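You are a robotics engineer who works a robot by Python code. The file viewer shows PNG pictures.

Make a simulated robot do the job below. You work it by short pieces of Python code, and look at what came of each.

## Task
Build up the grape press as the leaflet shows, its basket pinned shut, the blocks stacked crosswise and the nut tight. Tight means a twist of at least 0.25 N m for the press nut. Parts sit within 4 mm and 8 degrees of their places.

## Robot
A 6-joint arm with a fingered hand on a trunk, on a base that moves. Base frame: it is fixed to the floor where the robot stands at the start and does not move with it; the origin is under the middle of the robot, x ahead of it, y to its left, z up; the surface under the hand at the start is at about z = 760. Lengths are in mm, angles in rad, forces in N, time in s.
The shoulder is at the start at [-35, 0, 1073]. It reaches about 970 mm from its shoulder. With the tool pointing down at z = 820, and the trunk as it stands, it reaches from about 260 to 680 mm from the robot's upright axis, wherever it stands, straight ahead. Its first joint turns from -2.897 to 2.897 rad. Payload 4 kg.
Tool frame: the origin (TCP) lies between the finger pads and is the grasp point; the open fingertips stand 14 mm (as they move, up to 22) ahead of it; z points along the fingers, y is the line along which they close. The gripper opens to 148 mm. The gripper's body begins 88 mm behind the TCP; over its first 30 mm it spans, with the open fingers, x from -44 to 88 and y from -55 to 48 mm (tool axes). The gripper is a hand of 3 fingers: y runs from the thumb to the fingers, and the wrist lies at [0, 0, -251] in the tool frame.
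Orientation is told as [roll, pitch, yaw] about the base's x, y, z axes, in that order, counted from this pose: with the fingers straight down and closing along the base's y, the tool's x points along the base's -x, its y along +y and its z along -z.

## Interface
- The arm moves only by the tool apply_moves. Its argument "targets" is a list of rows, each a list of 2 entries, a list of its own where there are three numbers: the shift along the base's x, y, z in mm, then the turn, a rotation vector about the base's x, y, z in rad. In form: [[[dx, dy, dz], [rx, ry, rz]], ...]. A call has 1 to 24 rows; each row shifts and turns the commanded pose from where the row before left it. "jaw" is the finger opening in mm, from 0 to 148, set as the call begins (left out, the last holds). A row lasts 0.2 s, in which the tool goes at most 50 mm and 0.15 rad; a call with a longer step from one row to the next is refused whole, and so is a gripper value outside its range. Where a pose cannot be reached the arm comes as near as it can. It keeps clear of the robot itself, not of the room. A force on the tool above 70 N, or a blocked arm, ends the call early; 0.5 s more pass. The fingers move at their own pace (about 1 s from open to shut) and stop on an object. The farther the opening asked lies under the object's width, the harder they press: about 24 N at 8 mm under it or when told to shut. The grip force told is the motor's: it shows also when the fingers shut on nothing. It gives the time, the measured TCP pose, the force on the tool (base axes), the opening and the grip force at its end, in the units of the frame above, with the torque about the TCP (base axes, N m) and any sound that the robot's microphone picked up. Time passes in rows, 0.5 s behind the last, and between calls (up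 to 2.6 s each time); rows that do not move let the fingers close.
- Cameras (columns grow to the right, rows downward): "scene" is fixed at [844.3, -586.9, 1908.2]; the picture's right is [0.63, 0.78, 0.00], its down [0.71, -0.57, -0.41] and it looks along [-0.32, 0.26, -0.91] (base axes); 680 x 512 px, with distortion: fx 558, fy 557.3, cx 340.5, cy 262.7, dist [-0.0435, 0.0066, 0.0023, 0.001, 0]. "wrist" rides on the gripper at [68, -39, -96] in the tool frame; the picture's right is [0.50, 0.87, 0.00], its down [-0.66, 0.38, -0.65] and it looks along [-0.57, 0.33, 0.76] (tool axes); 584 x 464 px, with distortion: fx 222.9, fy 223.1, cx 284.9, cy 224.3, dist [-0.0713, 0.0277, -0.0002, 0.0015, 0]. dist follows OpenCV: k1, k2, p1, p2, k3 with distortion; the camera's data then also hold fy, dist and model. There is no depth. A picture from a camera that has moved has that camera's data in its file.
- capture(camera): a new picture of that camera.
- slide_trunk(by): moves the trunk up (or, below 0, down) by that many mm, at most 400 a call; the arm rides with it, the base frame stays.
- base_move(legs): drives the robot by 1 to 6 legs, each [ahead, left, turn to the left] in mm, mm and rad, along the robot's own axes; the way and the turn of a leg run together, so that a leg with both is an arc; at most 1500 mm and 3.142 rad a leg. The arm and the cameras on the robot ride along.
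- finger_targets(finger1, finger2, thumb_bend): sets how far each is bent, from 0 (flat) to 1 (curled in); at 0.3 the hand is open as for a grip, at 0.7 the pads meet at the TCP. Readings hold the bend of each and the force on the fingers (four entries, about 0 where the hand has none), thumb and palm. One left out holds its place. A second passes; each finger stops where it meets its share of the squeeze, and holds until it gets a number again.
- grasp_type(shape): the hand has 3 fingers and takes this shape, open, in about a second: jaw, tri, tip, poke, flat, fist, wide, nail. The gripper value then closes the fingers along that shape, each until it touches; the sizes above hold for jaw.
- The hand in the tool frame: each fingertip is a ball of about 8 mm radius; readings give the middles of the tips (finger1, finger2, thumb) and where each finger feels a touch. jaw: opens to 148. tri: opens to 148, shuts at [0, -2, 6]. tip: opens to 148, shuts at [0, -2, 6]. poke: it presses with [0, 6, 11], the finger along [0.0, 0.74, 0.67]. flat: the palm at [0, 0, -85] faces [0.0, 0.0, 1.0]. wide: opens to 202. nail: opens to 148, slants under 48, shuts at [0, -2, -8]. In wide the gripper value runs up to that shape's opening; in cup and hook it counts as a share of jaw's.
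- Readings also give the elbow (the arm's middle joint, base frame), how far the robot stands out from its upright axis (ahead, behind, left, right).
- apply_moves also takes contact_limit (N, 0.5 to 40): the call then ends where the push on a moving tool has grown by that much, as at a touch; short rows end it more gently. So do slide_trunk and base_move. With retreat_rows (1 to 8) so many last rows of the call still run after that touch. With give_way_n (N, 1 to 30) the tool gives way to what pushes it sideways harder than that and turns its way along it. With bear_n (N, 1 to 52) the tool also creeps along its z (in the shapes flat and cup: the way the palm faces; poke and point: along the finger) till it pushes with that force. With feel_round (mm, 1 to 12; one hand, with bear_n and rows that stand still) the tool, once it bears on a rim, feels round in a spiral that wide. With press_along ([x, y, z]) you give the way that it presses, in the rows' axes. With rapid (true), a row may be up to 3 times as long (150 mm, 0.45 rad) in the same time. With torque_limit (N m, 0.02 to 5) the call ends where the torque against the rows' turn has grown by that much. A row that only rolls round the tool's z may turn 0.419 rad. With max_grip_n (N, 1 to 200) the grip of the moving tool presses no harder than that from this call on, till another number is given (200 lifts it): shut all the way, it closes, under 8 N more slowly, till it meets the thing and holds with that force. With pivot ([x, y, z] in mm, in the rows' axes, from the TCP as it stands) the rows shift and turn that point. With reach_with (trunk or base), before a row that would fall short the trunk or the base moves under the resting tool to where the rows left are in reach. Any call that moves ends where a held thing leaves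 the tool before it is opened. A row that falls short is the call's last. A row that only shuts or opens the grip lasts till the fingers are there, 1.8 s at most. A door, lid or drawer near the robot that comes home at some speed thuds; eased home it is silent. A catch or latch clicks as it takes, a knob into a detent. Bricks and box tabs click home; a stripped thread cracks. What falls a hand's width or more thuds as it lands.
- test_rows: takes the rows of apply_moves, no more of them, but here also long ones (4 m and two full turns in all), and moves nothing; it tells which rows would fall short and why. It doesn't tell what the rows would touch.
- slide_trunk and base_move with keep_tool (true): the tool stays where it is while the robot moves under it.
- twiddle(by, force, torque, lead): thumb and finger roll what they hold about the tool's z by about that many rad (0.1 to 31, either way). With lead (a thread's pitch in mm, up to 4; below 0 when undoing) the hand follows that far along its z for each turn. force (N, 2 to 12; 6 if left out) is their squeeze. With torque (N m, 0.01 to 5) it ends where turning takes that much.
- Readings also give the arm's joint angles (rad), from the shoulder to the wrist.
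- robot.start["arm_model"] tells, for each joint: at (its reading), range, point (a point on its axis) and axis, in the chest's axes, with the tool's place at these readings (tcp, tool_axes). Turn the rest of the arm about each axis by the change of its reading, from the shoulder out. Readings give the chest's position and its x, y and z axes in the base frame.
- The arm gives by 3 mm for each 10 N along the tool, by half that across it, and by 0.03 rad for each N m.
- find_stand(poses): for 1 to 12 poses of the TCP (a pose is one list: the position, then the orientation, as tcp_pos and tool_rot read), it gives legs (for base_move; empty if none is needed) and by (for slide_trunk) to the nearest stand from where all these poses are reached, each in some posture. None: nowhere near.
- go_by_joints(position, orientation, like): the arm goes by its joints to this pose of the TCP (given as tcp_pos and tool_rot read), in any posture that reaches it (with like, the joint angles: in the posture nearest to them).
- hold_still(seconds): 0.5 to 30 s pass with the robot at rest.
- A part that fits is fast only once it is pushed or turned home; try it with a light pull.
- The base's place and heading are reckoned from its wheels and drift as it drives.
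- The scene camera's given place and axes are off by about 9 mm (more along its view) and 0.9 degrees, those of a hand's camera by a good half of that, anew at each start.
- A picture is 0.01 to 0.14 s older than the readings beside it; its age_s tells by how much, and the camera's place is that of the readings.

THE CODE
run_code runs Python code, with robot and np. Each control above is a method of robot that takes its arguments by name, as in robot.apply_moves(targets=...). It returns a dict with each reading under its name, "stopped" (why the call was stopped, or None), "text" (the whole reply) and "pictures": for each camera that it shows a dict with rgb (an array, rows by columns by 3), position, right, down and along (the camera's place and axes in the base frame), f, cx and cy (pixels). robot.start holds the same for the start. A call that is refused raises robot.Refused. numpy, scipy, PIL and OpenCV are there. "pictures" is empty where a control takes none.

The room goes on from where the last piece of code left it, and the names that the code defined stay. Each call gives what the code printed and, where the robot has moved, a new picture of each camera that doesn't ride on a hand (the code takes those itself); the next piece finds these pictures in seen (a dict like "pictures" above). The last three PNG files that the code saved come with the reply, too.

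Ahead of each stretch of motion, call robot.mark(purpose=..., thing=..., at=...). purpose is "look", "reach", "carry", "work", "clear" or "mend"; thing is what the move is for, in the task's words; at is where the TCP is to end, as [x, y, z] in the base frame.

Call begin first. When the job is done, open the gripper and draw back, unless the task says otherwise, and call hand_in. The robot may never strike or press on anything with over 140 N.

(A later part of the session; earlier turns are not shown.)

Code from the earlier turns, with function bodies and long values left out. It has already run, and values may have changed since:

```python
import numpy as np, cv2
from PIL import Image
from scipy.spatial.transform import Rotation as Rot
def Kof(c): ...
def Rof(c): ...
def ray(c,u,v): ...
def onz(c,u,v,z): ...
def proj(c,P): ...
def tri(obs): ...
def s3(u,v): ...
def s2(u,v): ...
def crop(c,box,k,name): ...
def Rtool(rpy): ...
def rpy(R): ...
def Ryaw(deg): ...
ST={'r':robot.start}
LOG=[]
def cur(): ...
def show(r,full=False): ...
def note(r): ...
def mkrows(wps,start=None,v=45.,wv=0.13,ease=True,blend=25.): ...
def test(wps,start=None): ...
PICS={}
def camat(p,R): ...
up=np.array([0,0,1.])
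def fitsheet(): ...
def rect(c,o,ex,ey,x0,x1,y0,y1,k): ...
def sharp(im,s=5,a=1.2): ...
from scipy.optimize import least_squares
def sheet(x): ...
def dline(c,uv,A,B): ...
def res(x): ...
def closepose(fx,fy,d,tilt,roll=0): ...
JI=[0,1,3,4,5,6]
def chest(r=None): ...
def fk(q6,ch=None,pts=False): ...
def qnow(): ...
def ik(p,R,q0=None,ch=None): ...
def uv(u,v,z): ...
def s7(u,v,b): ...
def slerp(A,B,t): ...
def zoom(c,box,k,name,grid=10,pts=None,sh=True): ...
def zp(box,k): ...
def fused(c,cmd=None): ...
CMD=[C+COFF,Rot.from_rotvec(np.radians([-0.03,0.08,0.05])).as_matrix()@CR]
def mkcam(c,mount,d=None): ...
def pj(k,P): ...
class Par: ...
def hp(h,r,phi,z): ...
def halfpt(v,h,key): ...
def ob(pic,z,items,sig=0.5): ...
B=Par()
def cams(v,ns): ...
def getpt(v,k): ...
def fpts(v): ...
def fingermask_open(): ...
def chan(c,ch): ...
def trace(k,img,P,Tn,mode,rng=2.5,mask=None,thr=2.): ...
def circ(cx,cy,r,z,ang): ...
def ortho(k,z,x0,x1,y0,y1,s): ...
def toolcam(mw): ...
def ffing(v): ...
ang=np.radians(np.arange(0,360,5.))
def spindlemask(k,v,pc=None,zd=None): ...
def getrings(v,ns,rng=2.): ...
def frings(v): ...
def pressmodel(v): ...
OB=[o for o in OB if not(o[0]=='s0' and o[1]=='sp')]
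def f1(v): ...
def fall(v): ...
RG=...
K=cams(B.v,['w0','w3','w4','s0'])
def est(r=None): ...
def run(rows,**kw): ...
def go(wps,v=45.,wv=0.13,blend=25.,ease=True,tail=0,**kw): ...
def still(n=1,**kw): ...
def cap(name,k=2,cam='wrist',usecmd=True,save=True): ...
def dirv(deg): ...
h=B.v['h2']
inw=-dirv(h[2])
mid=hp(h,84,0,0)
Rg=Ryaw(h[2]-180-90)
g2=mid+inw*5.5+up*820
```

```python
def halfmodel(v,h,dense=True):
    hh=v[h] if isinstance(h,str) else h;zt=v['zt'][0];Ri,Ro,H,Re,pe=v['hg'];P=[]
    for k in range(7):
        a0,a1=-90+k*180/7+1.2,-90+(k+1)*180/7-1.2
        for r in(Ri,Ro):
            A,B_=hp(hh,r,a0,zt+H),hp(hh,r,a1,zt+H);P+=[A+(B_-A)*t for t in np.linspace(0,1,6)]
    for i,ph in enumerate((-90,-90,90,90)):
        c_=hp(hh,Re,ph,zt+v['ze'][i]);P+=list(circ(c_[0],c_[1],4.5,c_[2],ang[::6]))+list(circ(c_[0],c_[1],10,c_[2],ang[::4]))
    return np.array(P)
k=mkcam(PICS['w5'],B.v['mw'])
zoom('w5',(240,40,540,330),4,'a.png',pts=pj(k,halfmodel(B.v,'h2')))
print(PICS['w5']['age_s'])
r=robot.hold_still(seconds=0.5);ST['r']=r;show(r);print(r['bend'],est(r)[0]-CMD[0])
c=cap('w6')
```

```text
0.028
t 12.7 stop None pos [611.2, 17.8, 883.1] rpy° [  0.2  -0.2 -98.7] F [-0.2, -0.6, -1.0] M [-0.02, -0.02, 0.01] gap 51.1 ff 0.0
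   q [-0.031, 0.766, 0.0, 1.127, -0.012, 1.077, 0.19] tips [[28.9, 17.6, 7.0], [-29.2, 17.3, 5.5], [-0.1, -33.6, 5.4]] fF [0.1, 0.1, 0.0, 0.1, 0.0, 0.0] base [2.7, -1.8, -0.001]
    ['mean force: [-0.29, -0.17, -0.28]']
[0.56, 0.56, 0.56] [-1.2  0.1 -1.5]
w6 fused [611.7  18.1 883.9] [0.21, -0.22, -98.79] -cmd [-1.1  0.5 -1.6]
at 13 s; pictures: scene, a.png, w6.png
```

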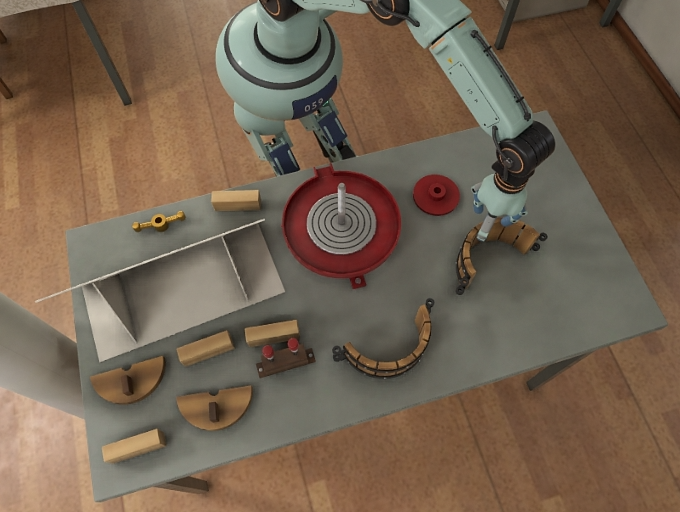

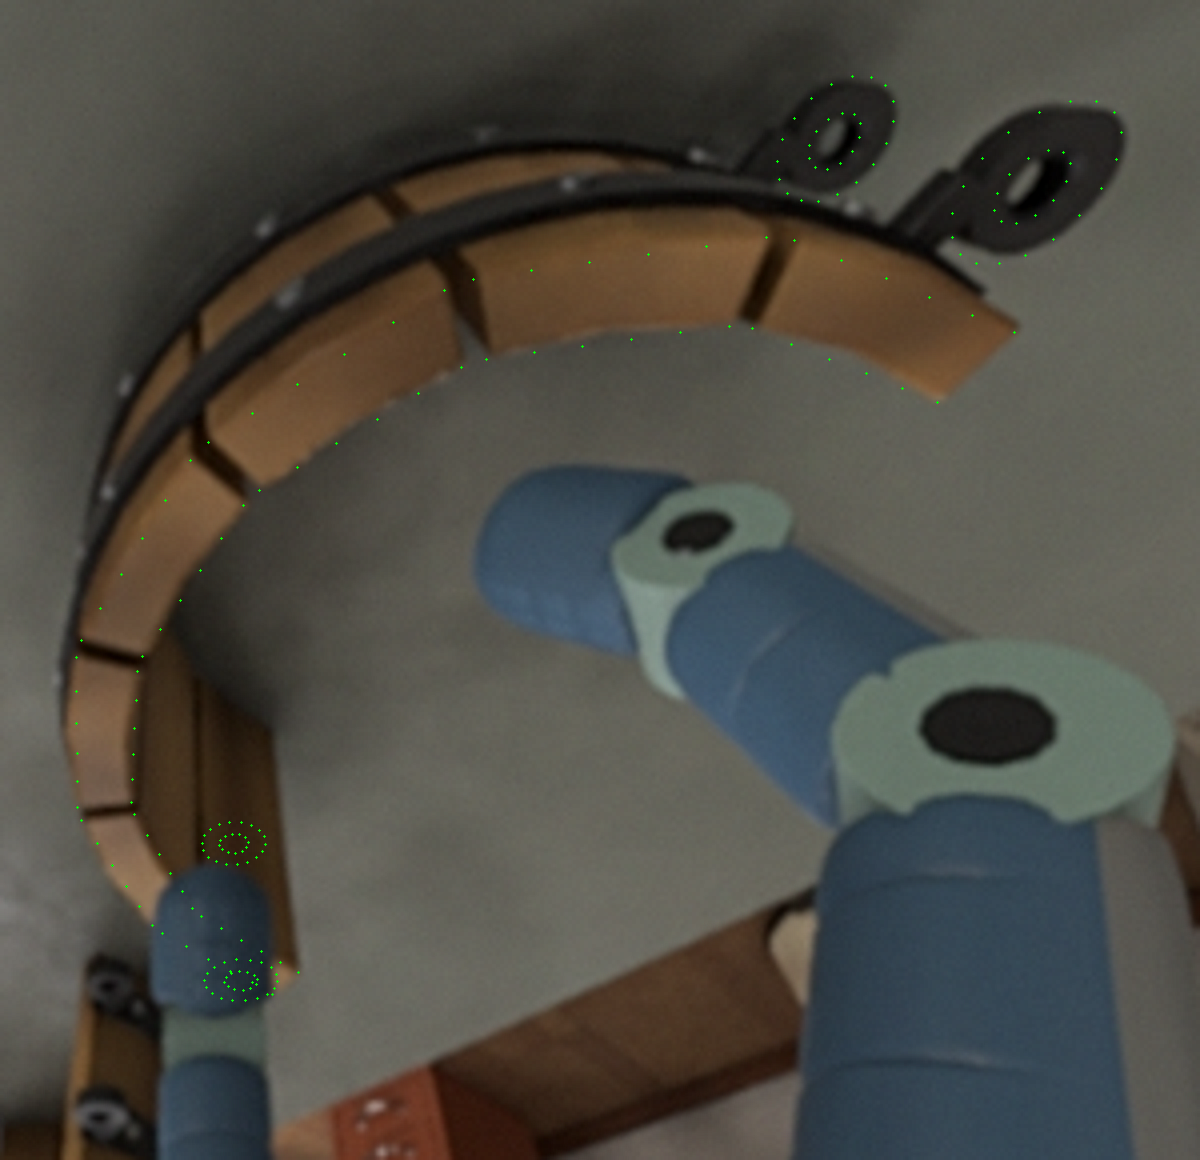

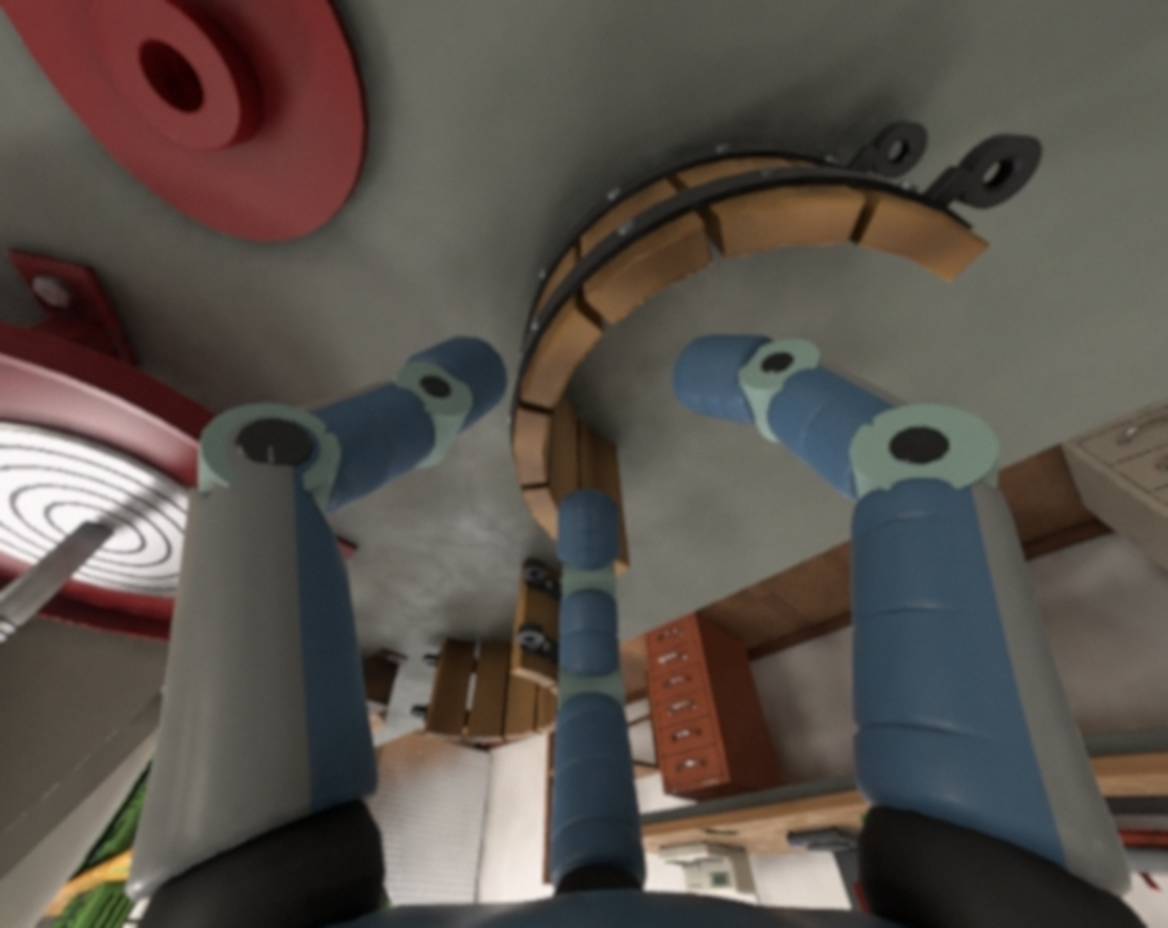

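```python
def fingerjoint(qt,qf,l):
    k=toolcam(B.v['mw'])
    f=lambda x:np.r_[pj(k,[l,-x[0],x[1]])[0]-qt,pj(k,[x[0]*.866+l*.5,x[0]*.5-l*.866,x[1]])[0]-qf]
    s=least_squares(f,[50,-30]);return s.x,s.fun
print('gap51 knuckle',fingerjoint(s2(274,441),s2(919,444),10.7),'distal',fingerjoint(s2(436,386),s2(778,361),8))
m=np.ones((464,584),np.uint8);m[190:330,0:82]=0;PICS['w6']['mask']=m
ob('w6',zp((240,40),4),{'h2.g1i':(750,320),'h2.g2i':(476,352),'h2.g3i':(252,491),'h2.g4i':(141,660),'h2.g5i':(135,810),'h2.cAi':(943,399),'h2.cAo':(1019,325),'h2.eAu':(1040,183),'h2.eAl':(838,141),'h1.eBl':(108,987),'h1.eBu':(100,1115)},0.6)
ob('w6',s2,{'redhole':(171,74)},0.8)
B.add('dw6',np.zeros(6),[.4,.4,.4,.06,.06,.06])
FREE=lambda:[n for n in B.v if n not in('rim','fz_')]
B.solve(fall,FREE())
for it in range(2):
    RG=getrings(B.v,['w0','w3','w4','w6','s0'],2.);o_=B.solve(fall,FREE())
B.show(['mw','ms','dw6','zt','hg','ze','h1','h2','sp','zd','redhole','pin1','pin2'])
print([(n,j,len(a),round(float(np.std(r)*.6),2)) for (n,j,a,q,nn),r in zip(RG,frings(B.v)) if n=='w6'])
for o__,r in zip(OB,fpts(B.v)):
    if np.abs(r).max()>1.8: print(o__[:2],r*o__[3])
```

```text
gap51 knuckle (array([ 59., -44.]), array([ 5.8,  0.5,  5.2, -1.1])) distal (array([ 45.9, -11.5]), array([-5.6, -5.9, -5.2,  6.5]))
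mw [-5.69, -3.02, 4.71, 0.07, -0.2, -0.0] ± [0.24, 1.61, 1.81, 0.08, 0.08, 0.07]
ms [-1.58, -0.15, -6.71, 0.36, 0.56, 0.65] ± [2.55, 3.22, 2.92, 0.14, 0.12, 0.1]
dw6 [0.08, -0.41, -0.07, 0.02, 0.05, 0.01] ± [0.32, 0.32, 0.31, 0.05, 0.05, 0.04]
zt [760.28] ± [3.12]
hg [80.8, 91.56, 89.42, 108.14, 88.65] ± [0.23, 0.28, 2.6, 0.27, 0.19]
ze [16.98, 67.51, 25.29, 75.46] ± [2.64, 2.61, 2.62, 2.59]
h1 [632.74, -294.06, -12.32] ± [0.58, 0.68, 0.18]
h2 [685.34, 6.75, 171.2] ± [0.51, 0.63, 0.12]
sp [387.36, -201.62, 969.79] ± [0.51, 0.45, 2.42]
zd [816.55] ± [2.36]
redhole [452.3, 40.6, 784.46] ± [0.69, 0.61, 2.49]
pin1 [535.96, -509.37, 873.11] ± [1.07, 1.09, 2.62]
pin2 [554.66, -462.24, 873.98] ± [1.03, 1.03, 2.6]
[('w6', 0, 59, 0.1), ('w6', 1, 56, 0.09), ('w6', 2, 30, 0.09), ('w6', 3, 23, 0.12)]
('w4', 'h2.eAl') [-0.1  1. ]
('w3', 'h1.eAu') [-0.9  0.4]
('w0', 'stFR') [-1.5  0.3]
('s0', 'h2.g1m') [ 1.  -1.5]
('s0', 'h2.g2m') [-0.3 -0.8]
('w6', 'h2.g2i') [0.4 1.2]
at 13 s; pictures: none, as the robot has not moved
```

```python
h=B.v['h2'];inw=-dirv(h[2]);Rg=Ryaw(h[2]-180-90)
off=np.array([-1.0,0.3,-1.4]);CMD[0]=CMD[0]+off
CMD[1]=PICS['w6']['fz'][1].copy()
g2=hp(h,80.2,0,821);print(g2)
go([(g2+inw*5+up*12,Rg),(g2+inw*0.8,Rg)],v=22,blend=6)
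r=still(1,jaw=0)
c=cap('w7')
```

```text
[606.1  19.  821. ]
t 14.1 stop None pos [608.6, 17.4, 822.3] rpy° [ -0.1   0.3 -98.8] F [-0.1, 0.2, -0.1] M [0.01, 0.03, 0.0] gap 52.2 ff 0.0
   q [-0.028, 0.845, 0.0, 1.162, 0.002, 0.965, 0.18] tips [[28.9, 17.6, 7.0], [-29.2, 17.3, 5.5], [-0.1, -33.6, 5.4]] fF [0.1, 0.0, 0.1, 0.0, 0.0, 0.0] base [2.7, -1.8, -0.001]
    ["joints allow a turn about the tool's z of: [2.793, -3.142]"]
   est [608.4  18.2 822.1] est-cmd [ 1.5 -0.7  1.1] [0.36, 0.02, 0.01]
t 17.5 stop None pos [608.6, 17.4, 821.9] rpy° [ -0.1   0.3 -98.8] F [1.1, 0.0, -0.4] M [0.0, -0.02, -0.02] gap 12.1 ff 24.3
   q [-0.028, 0.845, 0.0, 1.164, 0.002, 0.965, 0.18] tips [[4.6, 3.8, 4.3], [-4.9, 3.8, 4.6], [0.1, -17.8, 5.2]] fF [0.0, 0.0, 0.0, 0.0, 22.6, 0.0] base [2.7, -1.8, -0.001]
    ['mean force: [0.11, 0.04, -0.05]', 'touch: [-, -, [0.1, -14.0, 4.5]]', "joints allow a turn about the tool's z of: [2.793, -3.142]"]
   est [608.1  18.2 821.5] est-cmd [ 1.3 -0.7  0.5] [0.36, 0.09, 0.01]
w7 fused [607.6  18.7 821.5] [-0.13, 0.36, -98.8] -cmd [ 1.  -0.3  0.7]
at 18 s; pictures: scene, w7.png
```

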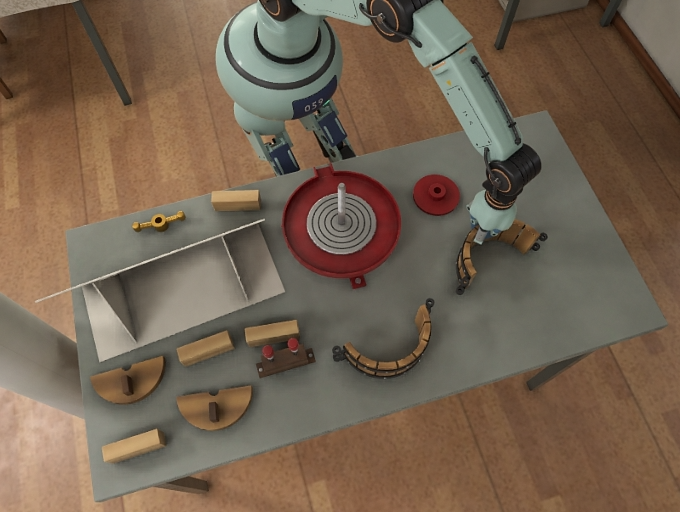

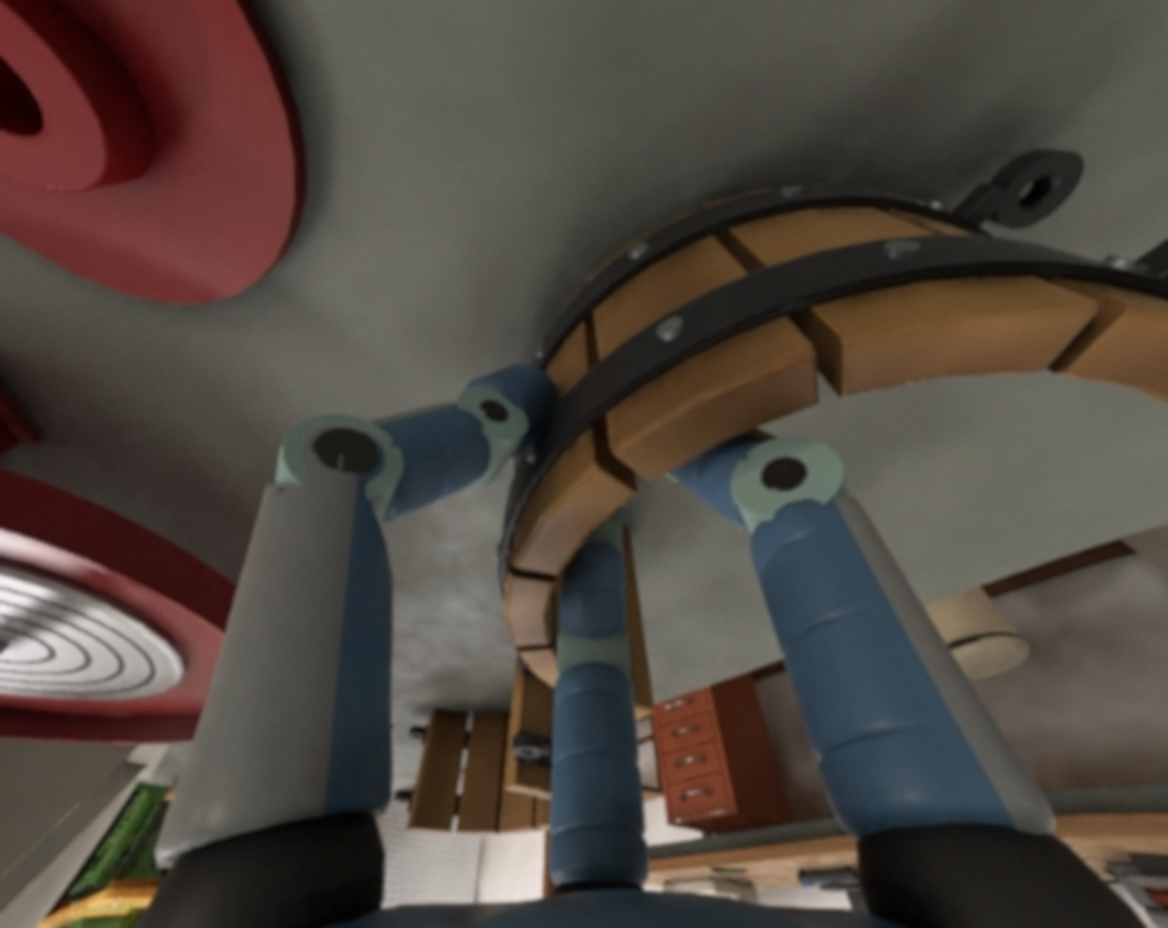

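```python
robot.mark(purpose='carry',thing='near basket half',at=[313,-170,872])
pg=CMD[0].copy()
go([(pg+up*45,None)],v=15,tail=2)
c=cap('w8',save=False)
k7=mkcam(PICS['w7'],B.v['mw'])
P=halfmodel(B.v,'h2')
a=zoom('w7',(230,50,584,380),3,None,pts=pj(k7,P));b=zoom('w8',(230,50,584,380),3,None,pts=pj(k7,P))
Image.fromarray(np.hstack([a,b])).save('a.png')
cap('s8',3,'scene',save=False);zoom('s8',(420,130,600,320),5,'b.png')
```

```text
t 19.7 stop None pos [609.2, 18.1, 866.8] rpy° [ -0.4   0.3 -98.8] F [-0.8, -0.4, -4.2] M [0.01, 0.1, -0.04] gap 12.3 ff 24.2
   q [-0.026, 0.785, 0.0, 1.141, 0.003, 1.049, 0.178] tips [[4.6, 3.8, 4.3], [-4.9, 3.8, 4.6], [0.1, -17.8, 5.2]] fF [0.3, 0.2, 0.1, 0.1, 23.7, 0.1] base [2.7, -1.8, -0.001]
    ['mean force: [-0.16, -0.44, -3.83]', 'touch: [[31.8, 10.4, -27.4], -, [-0.2, -12.9, 4.7]]', "joints allow a turn about the tool's z of: [2.793, -3.142]"]
   est [609.3  18.  866.9] est-cmd [ 2.5 -0.9  0.9] [0.37, 0.26, -0.0]
w8 fused [609.2  17.7 866.5] [-0.26, 0.33, -98.79] -cmd [ 2.3 -1.2  0.5]
at 20 s; pictures: scene, b.png
```

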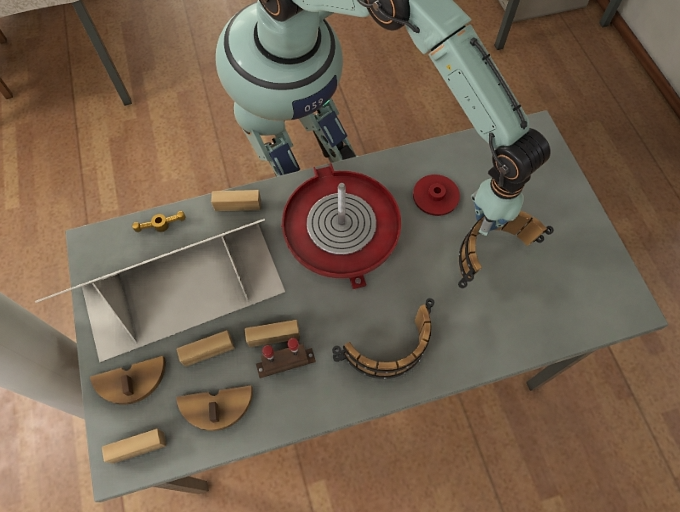

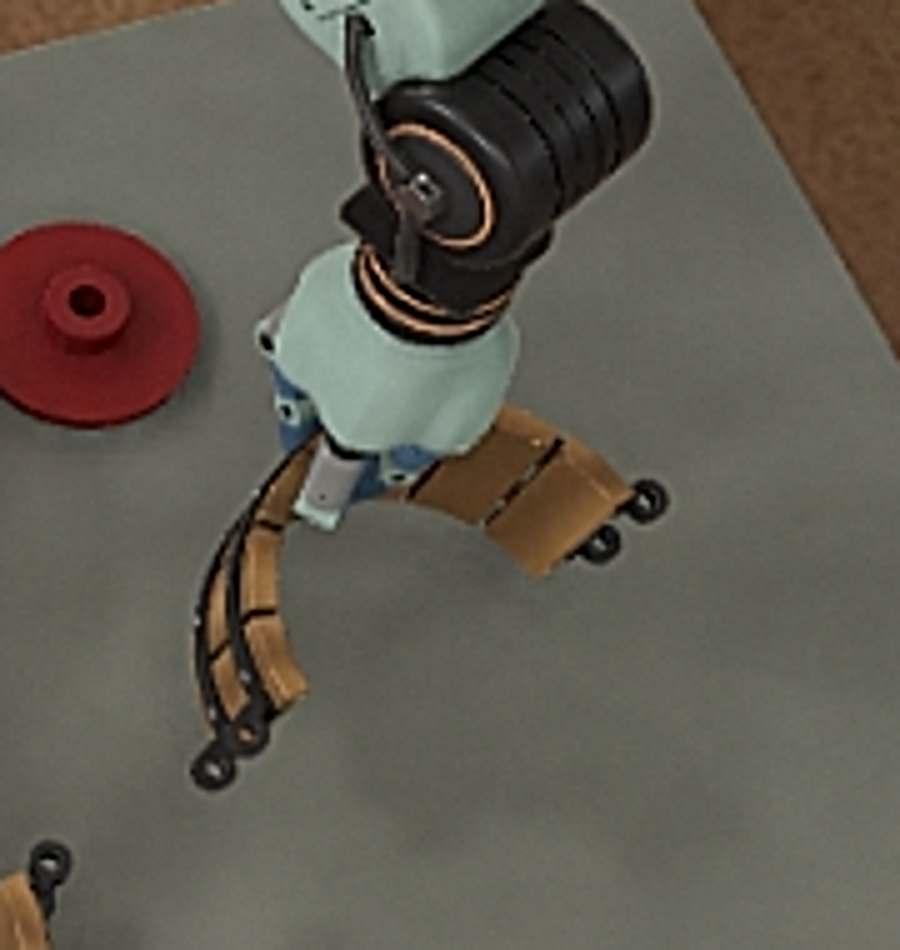

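View /workdir/runs/start0/a.png

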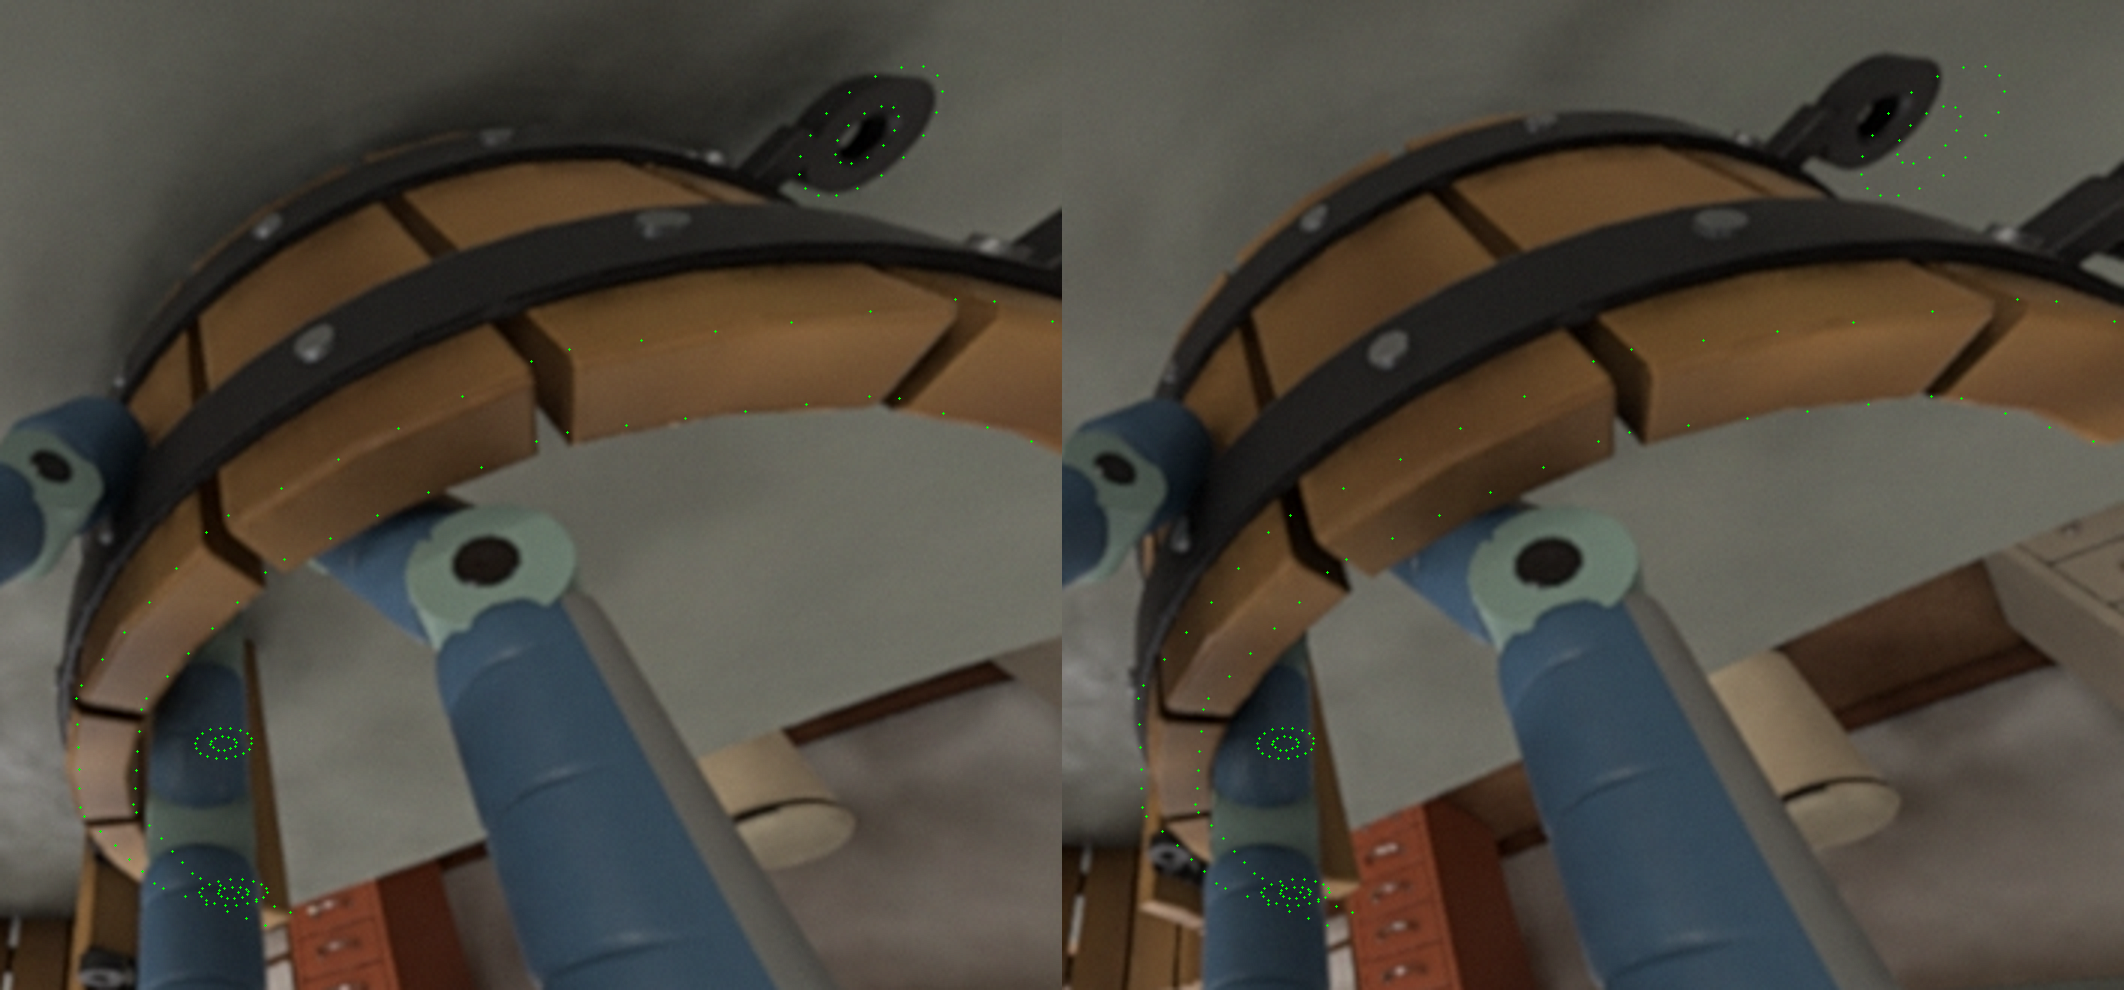

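```python
B.add('riv',[94,17,67.5],[3,5,5])
def hloc(v,key):
    """point in the half's frame: x to the middle stave, z up from its foot"""
    if key[0]=='r': return hp([0,0,0],v['riv'][0],-90+(int(key[1])+.5)*180/7,v['riv'][1 if key[2]=='l' else 2])
    vv=dict(v,_h=np.zeros(3),zt=np.zeros(1));return halfpt0(vv,'_h',key)
if 'halfpt0' not in globals(): halfpt0=halfpt
def halfpt(v,h,key):
    x=v[h];return np.array([x[0],x[1],v['zt'][0]])+Rot.from_euler('z',x[2],degrees=True).apply(hloc(v,key))
B.add('h2b',B.v['h2'],[1,1,1]);B.add('dw7',np.zeros(6),[.4,.4,.4,.06,.06,.06])
z7=zp((230,50),3)
ob('w7',z7,{'h2b.'+k:q for k,q in dict(r2u=(314,343),r1u=(662,222),r0u=(988,245),r3u=(106,537),r2l=(266,226),r1l=(495,137),r0l=(714,156),r3l=(119,382),eAl=(866,137),g1i=(893,404),g2i=(555,447),g3i=(273,578),g4i=(143,714),g5i=(143,821),cBi=(290,915)).items()},0.9)
ob('w6',zp((240,40),4),{'h2.'+k:q for k,q in dict(r2u=(288,293),r1u=(570,183),r0u=(853,207),r3u=(108,492),r2l=(264,228),r1l=(485,132),r0l=(697,154),r3l=(125,384)).items()},0.7)
B.solve(fall,FREE());B.show(['mw','zt','hg','ze','riv','h2','h2b','sp','zd'])
for o__,r in zip(OB,fpts(B.v)):
    if np.abs(r).max()>1.8: print(o__[:2],r*o__[3])
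def T6(x): return Rot.from_euler('xyz',x[3:],degrees=True).as_matrix()
def fit6(obs,x0,loc=None,sig=(30,30,30,20,20,20)):
    loc=loc or (lambda key:hloc(B.v,key));x0=np.array(x0,float)
    def f(x): return np.concatenate([(pj(k,x[:3]+T6(x)@loc(key))[0]-q)/s for k,key,q,s in obs]+[(x-x0)/np.array(sig)])
    s=least_squares(f,x0,loss='soft_l1',f_scale=2);print('fit',s.x.round(2).tolist(),'rms',np.sqrt((s.fun[:-6]**2).mean()).round(2),'sd',np.sqrt(np.diag(np.linalg.inv(s.jac.T@s.jac))).round(2).tolist());return s.x
def kof(n): return mkcam(PICS[n],B.v['ms'] if n[0]=='s' else B.v['mw'],B.v.get('d'+n))
def obsl(n,z,d,s): k=kof(n);return [(k,key,np.array(z(*q)),s) for key,q in d.items()]
o8=obsl('w8',z7,dict(r2u=(326,350),r1u=(658,222),r0u=(945,233),r3u=(119,538),r2l=(251,217),r1l=(478,123),r0l=(680,137),r3l=(107,375),eAl=(818,117),g1i=(872,394),g2i=(567,448),g3i=(299,584),g4i=(168,718),g5i=(163,820),cBi=(296,886)),0.9)
o8s=obsl('s8',zp((420,130),5),dict(eAu=(645,499),eAl=(599,543),eBu=(247,735),eBl=(213,769)),0.35)
x=fit6(o8,[685,7,800,0,0,171]);x=fit6(o8+o8s,x)
p,R=PICS['w8']['fz'];HIN=(R.T@(x[:3]-p),R.T@T6(x));print(HIN)
```

```text
mw [-5.81, -3.25, 4.99, 0.04, -0.15, 0.03] ± [0.23, 1.56, 1.78, 0.07, 0.07, 0.07]
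zt [761.58] ± [2.85]
hg [80.68, 91.34, 88.85, 107.85, 88.54] ± [0.2, 0.25, 2.1, 0.25, 0.17]
ze [16.51, 66.94, 24.43, 74.55] ± [2.12, 2.11, 2.15, 2.11]
riv [94.68, 18.02, 68.72] ± [0.26, 2.13, 2.1]
h2 [684.97, 6.79, 171.3] ± [0.47, 0.56, 0.11]
h2b [685.43, 6.66, 171.79] ± [0.5, 0.59, 0.17]
sp [387.6, -201.34, 969.66] ± [0.49, 0.43, 2.39]
zd [816.62] ± [2.33]
('w4', 'h2.eAl') [-0.1  0.9]
('w0', 'stFR') [-1.5  0.3]
('s0', 'h2.g1m') [ 1.  -1.5]
('s0', 'h2.g2m') [-0.3 -0.9]
('w6', 'h2.g2i') [0.1 1.5]
('w7', 'h2b.r1u') [-1.9  0.4]
('w7', 'h2b.r0u') [2.1 0. ]
('w7', 'h2b.r3u') [ 1.7 -4.4]
('w7', 'h2b.r3l') [ 2.3 -2.8]
('w7', 'h2b.g1i') [-1.7  0.3]
('w7', 'h2b.g5i') [-2.2 -1.2]
('w6', 'h2.r3u') [ 0.7 -2.2]
fit [680.46, 6.4, 798.87, 0.42, -6.59, 171.72] rms 1.09 sd [0.44, 0.23, 0.34, 0.16, 0.24, 0.18]
fit [680.31, 6.45, 798.81, 0.36, -6.64, 171.67] rms 1.01 sd [0.33, 0.21, 0.31, 0.15, 0.21, 0.12]
(array([-0.6, 72.3, 67.4]), array([[-0. , -1. ,  0. ],
       [-1. ,  0. ,  0.1],
       [-0.1, -0. , -1. ]]))
at 20 s; pictures: none, as the robot has not moved
```

```python
AX=-23.0
PC=np.array([*B.v['pc'],0]);PU=dirv(AX);PV=dirv(AX+90)
def pp(u,v,z): return PC+PU*u+PV*v+up*z
def Rz(d): return Rot.from_euler('z',d,degrees=True).as_matrix()
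def toolfor(P,Robj,hin): 
    R=Robj@hin[1].T;return np.array(P)-R@hin[0],R
def poses(rows,start=None):
    p,R=start or CMD;out=[]
    for d,w_ in rows:
        for s in(.25,.5,.75,1): out.append((p+s*np.array(d),Rot.from_rotvec(s*np.array(w_)).as_matrix()@R))
        p,R=out[-1]
    return out
HP=np.array([hp([0,0,0],r,a,z) for r in(80,95) for a in np.linspace(-90,90,30) for z in(0,89)]+[hp([0,0,0],108,a,z)+np.array([dx,dy,0]) for a in(-90,90) for z in(10,75) for dx,dy in((10,0),(-10,0),(0,10),(0,-10))])
CMD[0],CMD[1]=PICS['w8']['fz'][0].copy(),PICS['w8']['fz'][1].copy()
wps=[toolfor(pp(130,285,850),Rz(168),HIN),toolfor(pp(-50,160,855),Rz(161),HIN),toolfor(pp(-50,10,850),Rz(157),HIN),toolfor(pp(-12,0,838),Rz(157),HIN)]
rows=mkrows(wps,start=tuple(CMD),v=32,blend=35)
cl=[]
for p,R in poses(rows):
    Q=(HP@HIN[1].T+HIN[0])@R.T+p;d=np.linalg.norm(Q[:,:2]-PC[:2],axis=1);cl.append((d.min()-8,Q[d<140,2].min() if (d<140).any() else 999))
print(len(rows),np.min(cl,0),wps[-1][0]);test(wps)
assert np.min(cl,0)[0]>15 and np.min(cl,0)[1]>833
run(rows)
c=cap('w9');cap('s9',3,'scene',save=False);zoom('s9',(260,120,420,290),6,'a.png')
```

```text
17 [ 26.9 838. ] [ 303.7 -165.2  897. ]
every row is in reach
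fingertips at the last pose, as now bent (base frame): [[309.0, -162.0, 892.0], [305.0, -171.0, 892.0], [287.0, -158.0, 889.0]]
t 23.5 stop None pos [302.2, -165.8, 897.3] rpy° [   6.6    0.8 -113.4] F [-0.6, -0.3, -4.3] M [0.03, 0.11, 0.0] gap 12.3 ff 23.7
   q [0.492, 0.122, 0.0, 2.332, 0.244, 0.436, -0.29] tips [[4.6, 3.8, 4.3], [-4.9, 3.8, 4.6], [0.1, -17.8, 5.2]] fF [0.8, 0.6, 0.0, 0.0, 23.4, 0.0] base [2.7, -1.8, -0.001]
    ['touch: [[31.6, 9.7, -28.7], [-33.1, 9.8, -28.0], [-0.8, -13.2, 4.9]]', "joints allow a turn about the tool's z of: [3.316, -2.618]"]
   est [ 302.  -165.5  896.9] est-cmd [-1.7 -0.3 -0.1] [-0.02, -0.2, 0.04]
w9 fused [ 302.4 -165.5  896.9] [6.6, 0.82, -113.35] -cmd [-1.9 -0.5 -0.1]
at 23 s; pictures: scene, w9.png, a.png
```

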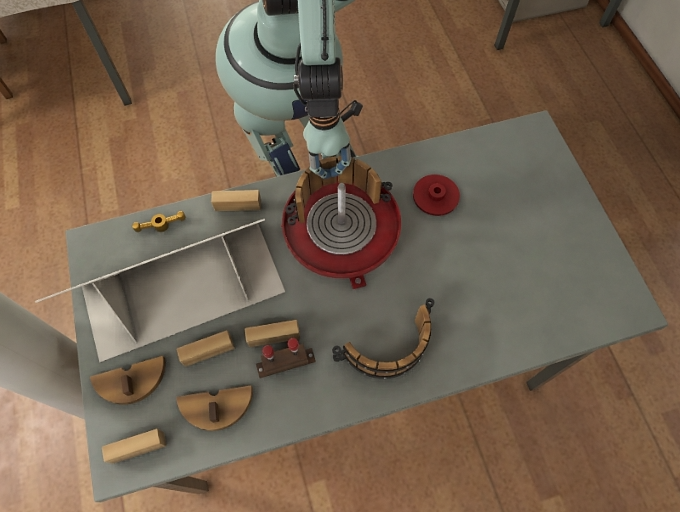

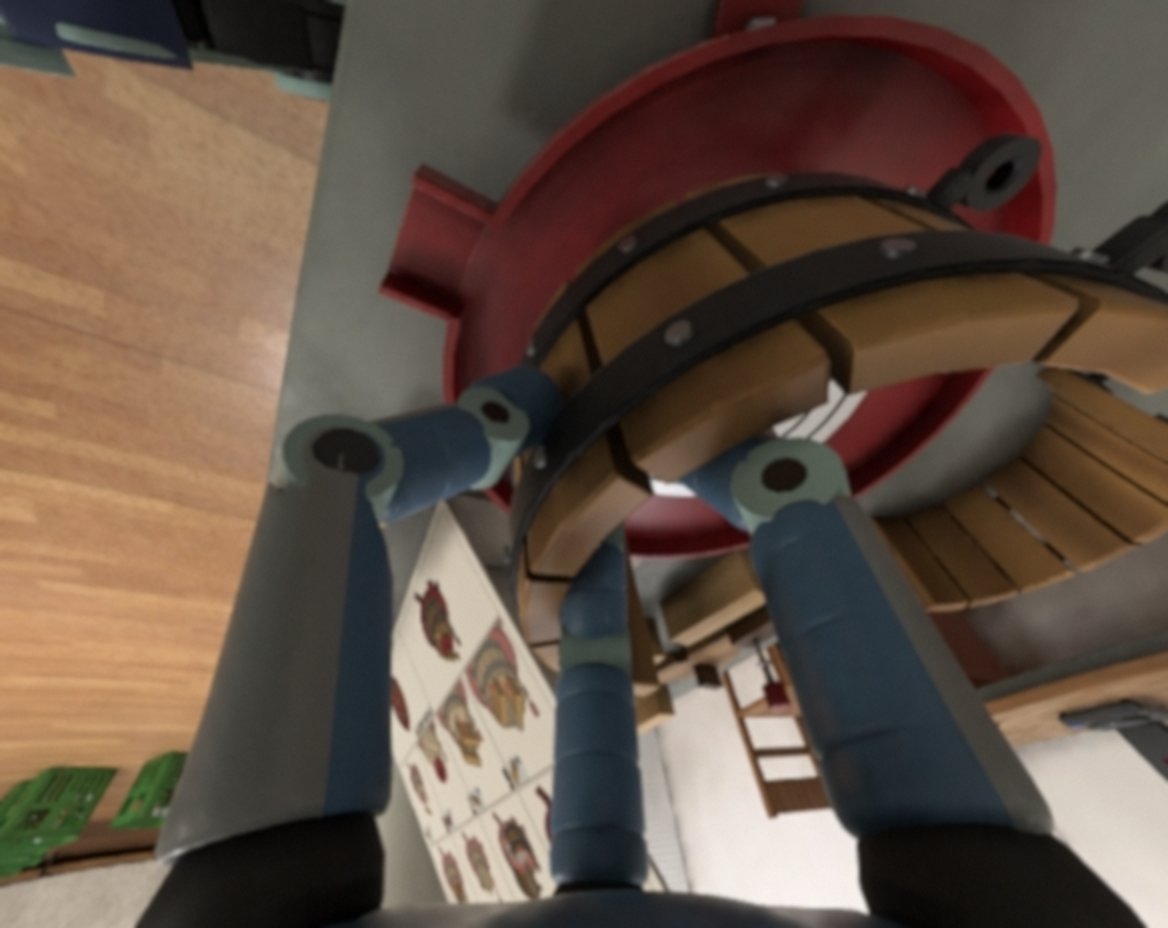

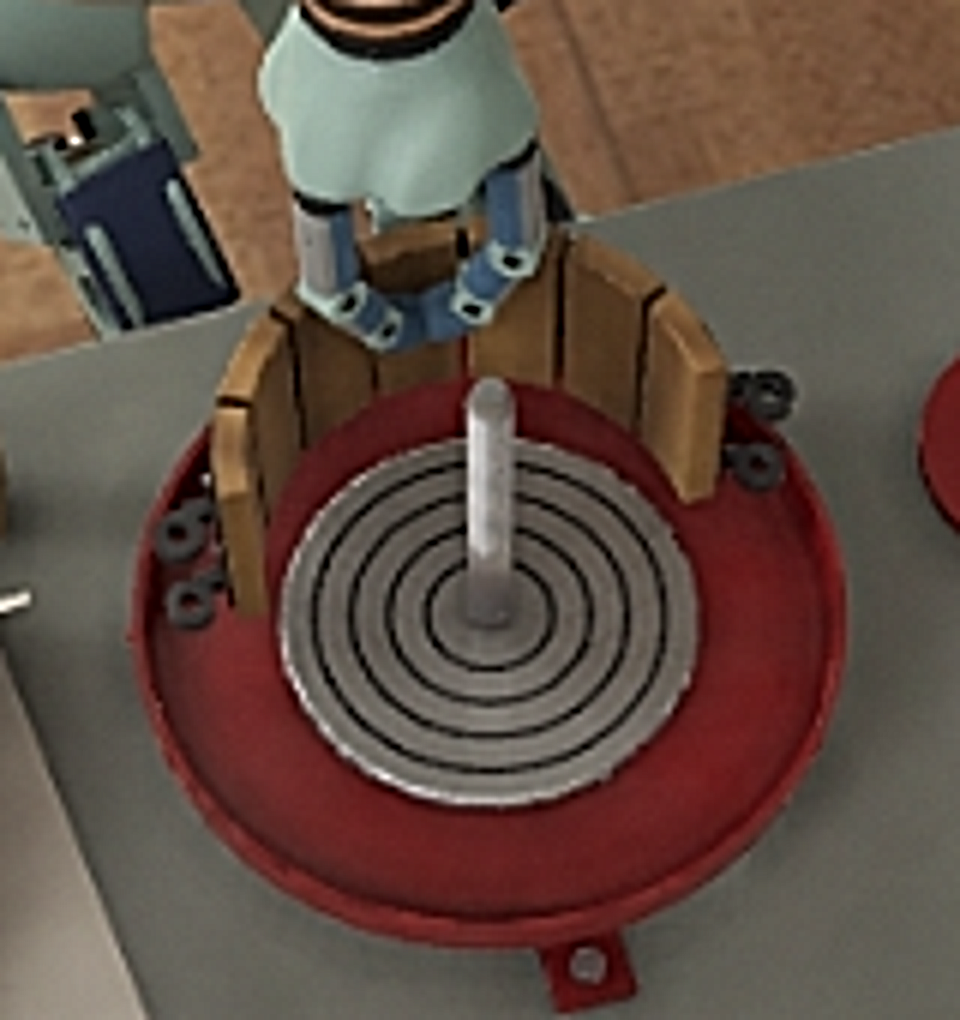

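```python
k9=kof('w9');p,R=PICS['w9']['fz']
Pw=lambda loc,hin,p,R:(np.atleast_2d(loc)@hin[1].T+hin[0])@R.T+p
keys=['r2u','r1u','r0u','r2l','r1l','r0l','eAl','g1i','g2i','g3i','g4i','g5i','cBi','cAi']
zoom('w9',(230,50,584,380),4,'a.png',pts=pj(k9,Pw([hloc(B.v,k) for k in keys],HIN,p,R)))
def onzk(k,q,z):
    d=ray(k,*q);return k['position']+d*(z-k['position'][2])/d[2]
for z in(822,826):
    a=[onzk(k9,s2(*q),z) for q in((421,168),(380,291),(497,207),(457,318))];m=(a[0]+a[1])/2-PC;print(z,np.degrees(np.arctan2(-m[1],-m[0])),np.linalg.norm(m[:2]),np.linalg.norm(a[0]-a[1]))
    m=(a[2]+a[3])/2-PC;print(z,np.degrees(np.arctan2(-m[1],-m[0])),np.linalg.norm(m[:2]))
```

```text
822 -23.43031553519228 157.4822334345757 44.87465232094581
822 -24.034988822868588 130.48266707439421
826 -23.99522707151481 157.1960237962254 43.759420346195355
826 -24.696705279897394 130.88469778292716
at 23 s; pictures: a.png
```

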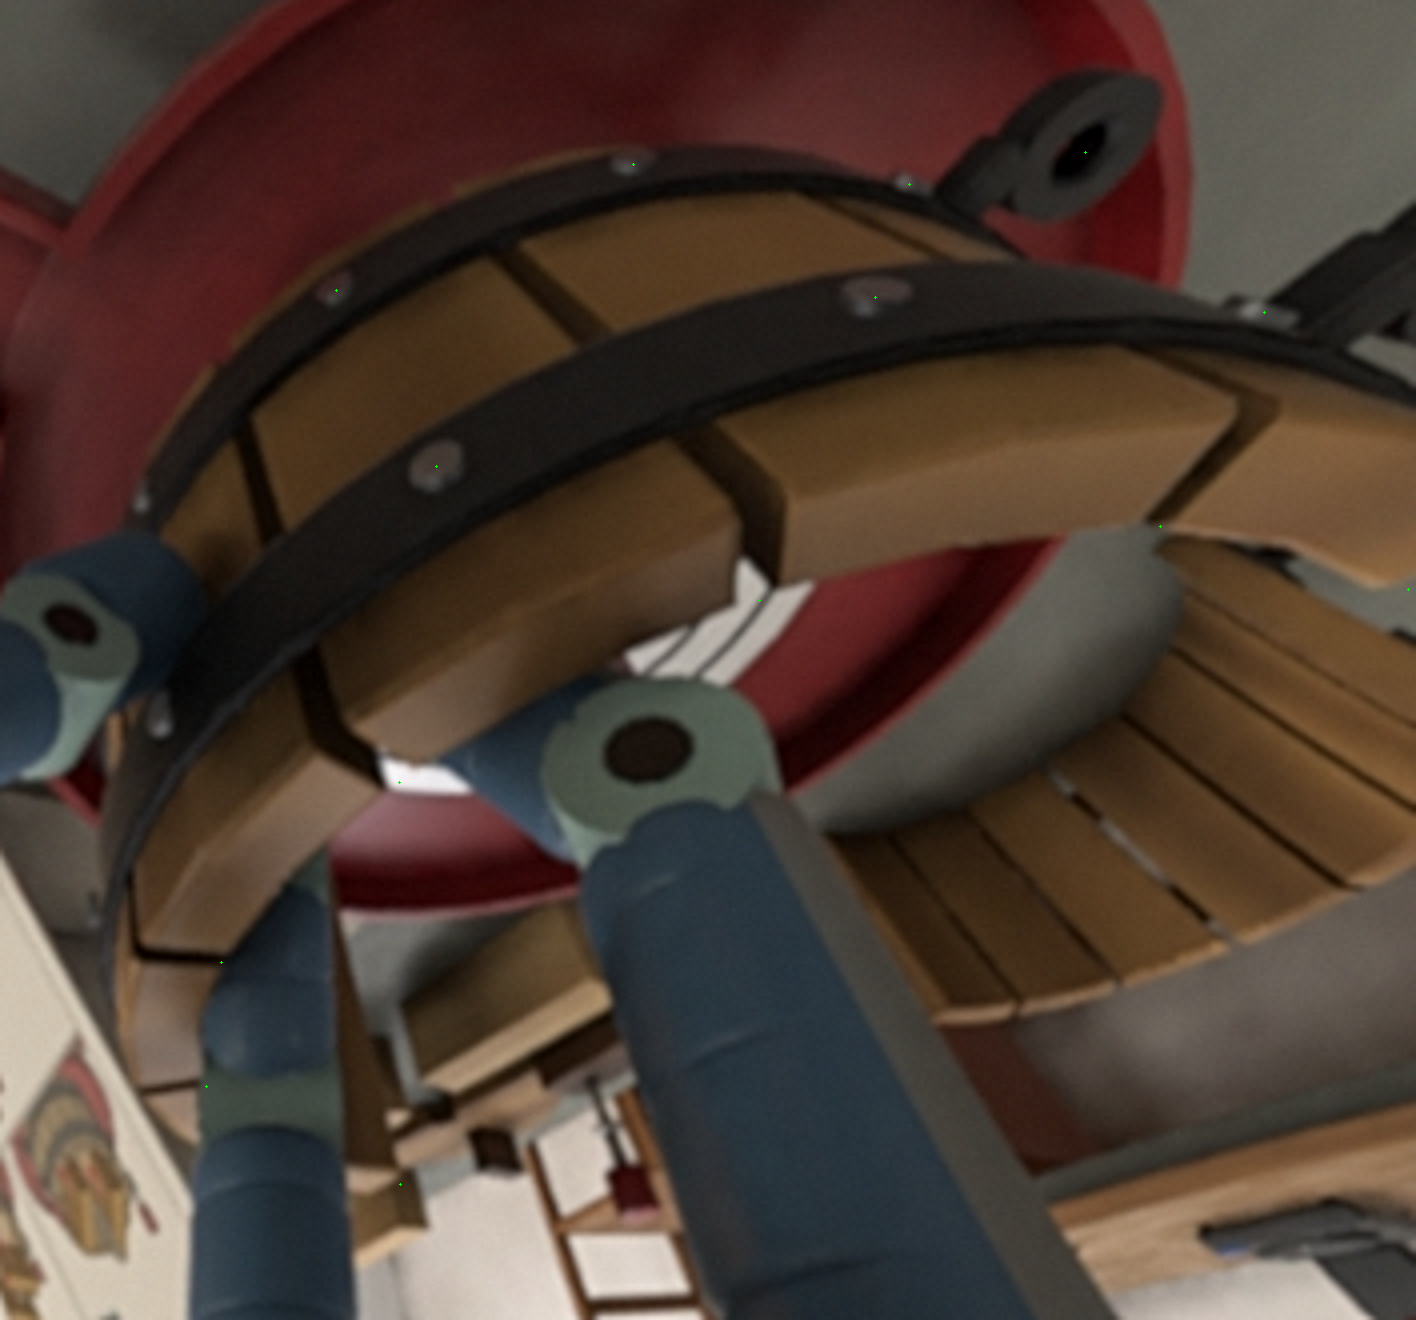

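```python
o9=obsl('w9',zp((230,50),4),dict(r2u=(437,465),r1u=(875,296),r0u=(1258,312),r2l=(335,289),r1l=(631,162),r0l=(907,183),eAl=(1079,154),g1i=(1154,523),g2i=(757,596),g3i=(400,777),g4i=(228,956),cBi=(393,1170),cAi=(1385,586)),0.9)
o9s=obsl('s9',zp((260,120),6),dict(eAu=(770,393),eAl=(759,465),eBu=(178,536),eBl=(189,604),g6m=(232,402),g5m=(283,317),g1m=(654,294)),0.35)
x=fit6(o9,[*pp(-12,0,838),0,0,157]);x=fit6(o9+o9s,x)
p,R=PICS['w9']['fz'];HIN=(R.T@(x[:3]-p),R.T@T6(x));print(HIN[0],(x[:3]-PC)@PU,(x[:3]-PC)@PV)
print([ (key,(pj(k,x[:3]+T6(x)@hloc(B.v,key))[0]-q).round(1).tolist()) for k,key,q,s in o9s])
```

```text
fit [375.16, -196.61, 836.37, -0.38, -0.4, 156.78] rms 0.63 sd [0.45, 0.25, 0.32, 0.15, 0.22, 0.17]
fit [375.88, -196.66, 835.91, -0.5, -0.37, 157.0] rms 0.93 sd [0.33, 0.23, 0.26, 0.14, 0.21, 0.12]
[-0.3 72.3 69.7] -12.590340552202926 -0.291953777073953
[('eAu', [0.0, -0.2]), ('eAl', [0.1, -0.1]), ('eBu', [0.1, -0.4]), ('eBl', [0.3, -0.2]), ('g6m', [0.2, -0.1]), ('g5m', [-1.0, -0.4]), ('g1m', [0.9, -0.2])]
at 23 s; pictures: none, as the robot has not moved
```

```python
AX=-23.2;PU=dirv(AX);PV=dirv(AX+90)
CMD[0],CMD[1]=PICS['w9']['fz'][0].copy(),PICS['w9']['fz'][1].copy()
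t1=toolfor(pp(-1.5,0,819),Rz(AX+180),HIN)
robot.mark(purpose='carry',thing='near basket half',at=toolfor(pp(0,0,811),Rz(AX+180),HIN)[0].tolist())
go([t1],v=10,tail=2)
t2=toolfor(pp(0,0,814),Rz(AX+180),HIN);t3=toolfor(pp(0,0,802),Rz(AX+180),HIN)
r=go([t2,t3],v=1.5,ease=False,blend=0,contact_limit=3)
p,R=est();print(p+R@HIN[0])
```

```text
t 24.9 stop None pos [313.9, -168.0, 879.1] rpy° [   6.8    0.2 -113.4] F [-0.1, -0.5, -4.2] M [0.05, 0.13, -0.01] gap 12.3 ff 23.9
   q [0.471, 0.185, 0.0, 2.309, 0.227, 0.387, -0.258] tips [[4.6, 3.8, 4.3], [-4.9, 3.8, 4.6], [0.1, -17.8, 5.2]] fF [0.8, 0.7, 0.1, 0.1, 23.2, 0.1] base [2.7, -1.8, -0.001]
    ['mean force: [0.14, -0.16, -4.04]', 'touch: [[32.6, 10.6, -27.2], [-33.4, 10.4, -27.4], [0.7, -12.7, 4.9]]', "joints allow a turn about the tool's z of: [3.142, -2.793]"]
   est [ 313.7 -168.   878.8] est-cmd [ 1.   0.7 -0.6] [-0.05, 0.24, 0.15]
t 26.9 stop stopped in row 8: the force on the tool changed by as much as was asked; the commanded pose now lies on the row's line, as far along as the tool got pos [314.8, -168.8, 870.5] rpy° [   6.8    0.2 -113.4] F [-0.2, 0.6, -2.8] M [0.03, 0.05, 0.02] gap 12.3 ff 23.5
   q [0.471, 0.208, 0.0, 2.309, 0.243, 0.365, -0.276] tips [[4.6, 3.8, 4.3], [-4.9, 3.8, 4.6], [0.1, -17.8, 5.2]] fF [0.7, 0.5, 0.0, 0.0, 23.4, 0.1] base [2.7, -1.8, -0.001]
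    ['touch: [[32.3, 9.7, -28.5], [-34.0, 9.7, -28.3], [-0.2, -13.0, 4.8]]', "joints allow a turn about the tool's z of: [3.316, -2.793]", "stopped in row 8: the force on the tool changed by as much as was asked; the commanded pose now lies on the row's line, as far along as the tool got"]
   est [ 314.5 -168.8  870.4] est-cmd [0. 0. 0.] [0.0, 0.0, 0.0]
[ 387.9 -200.6  809.7]
at 27 s; pictures: scene
```

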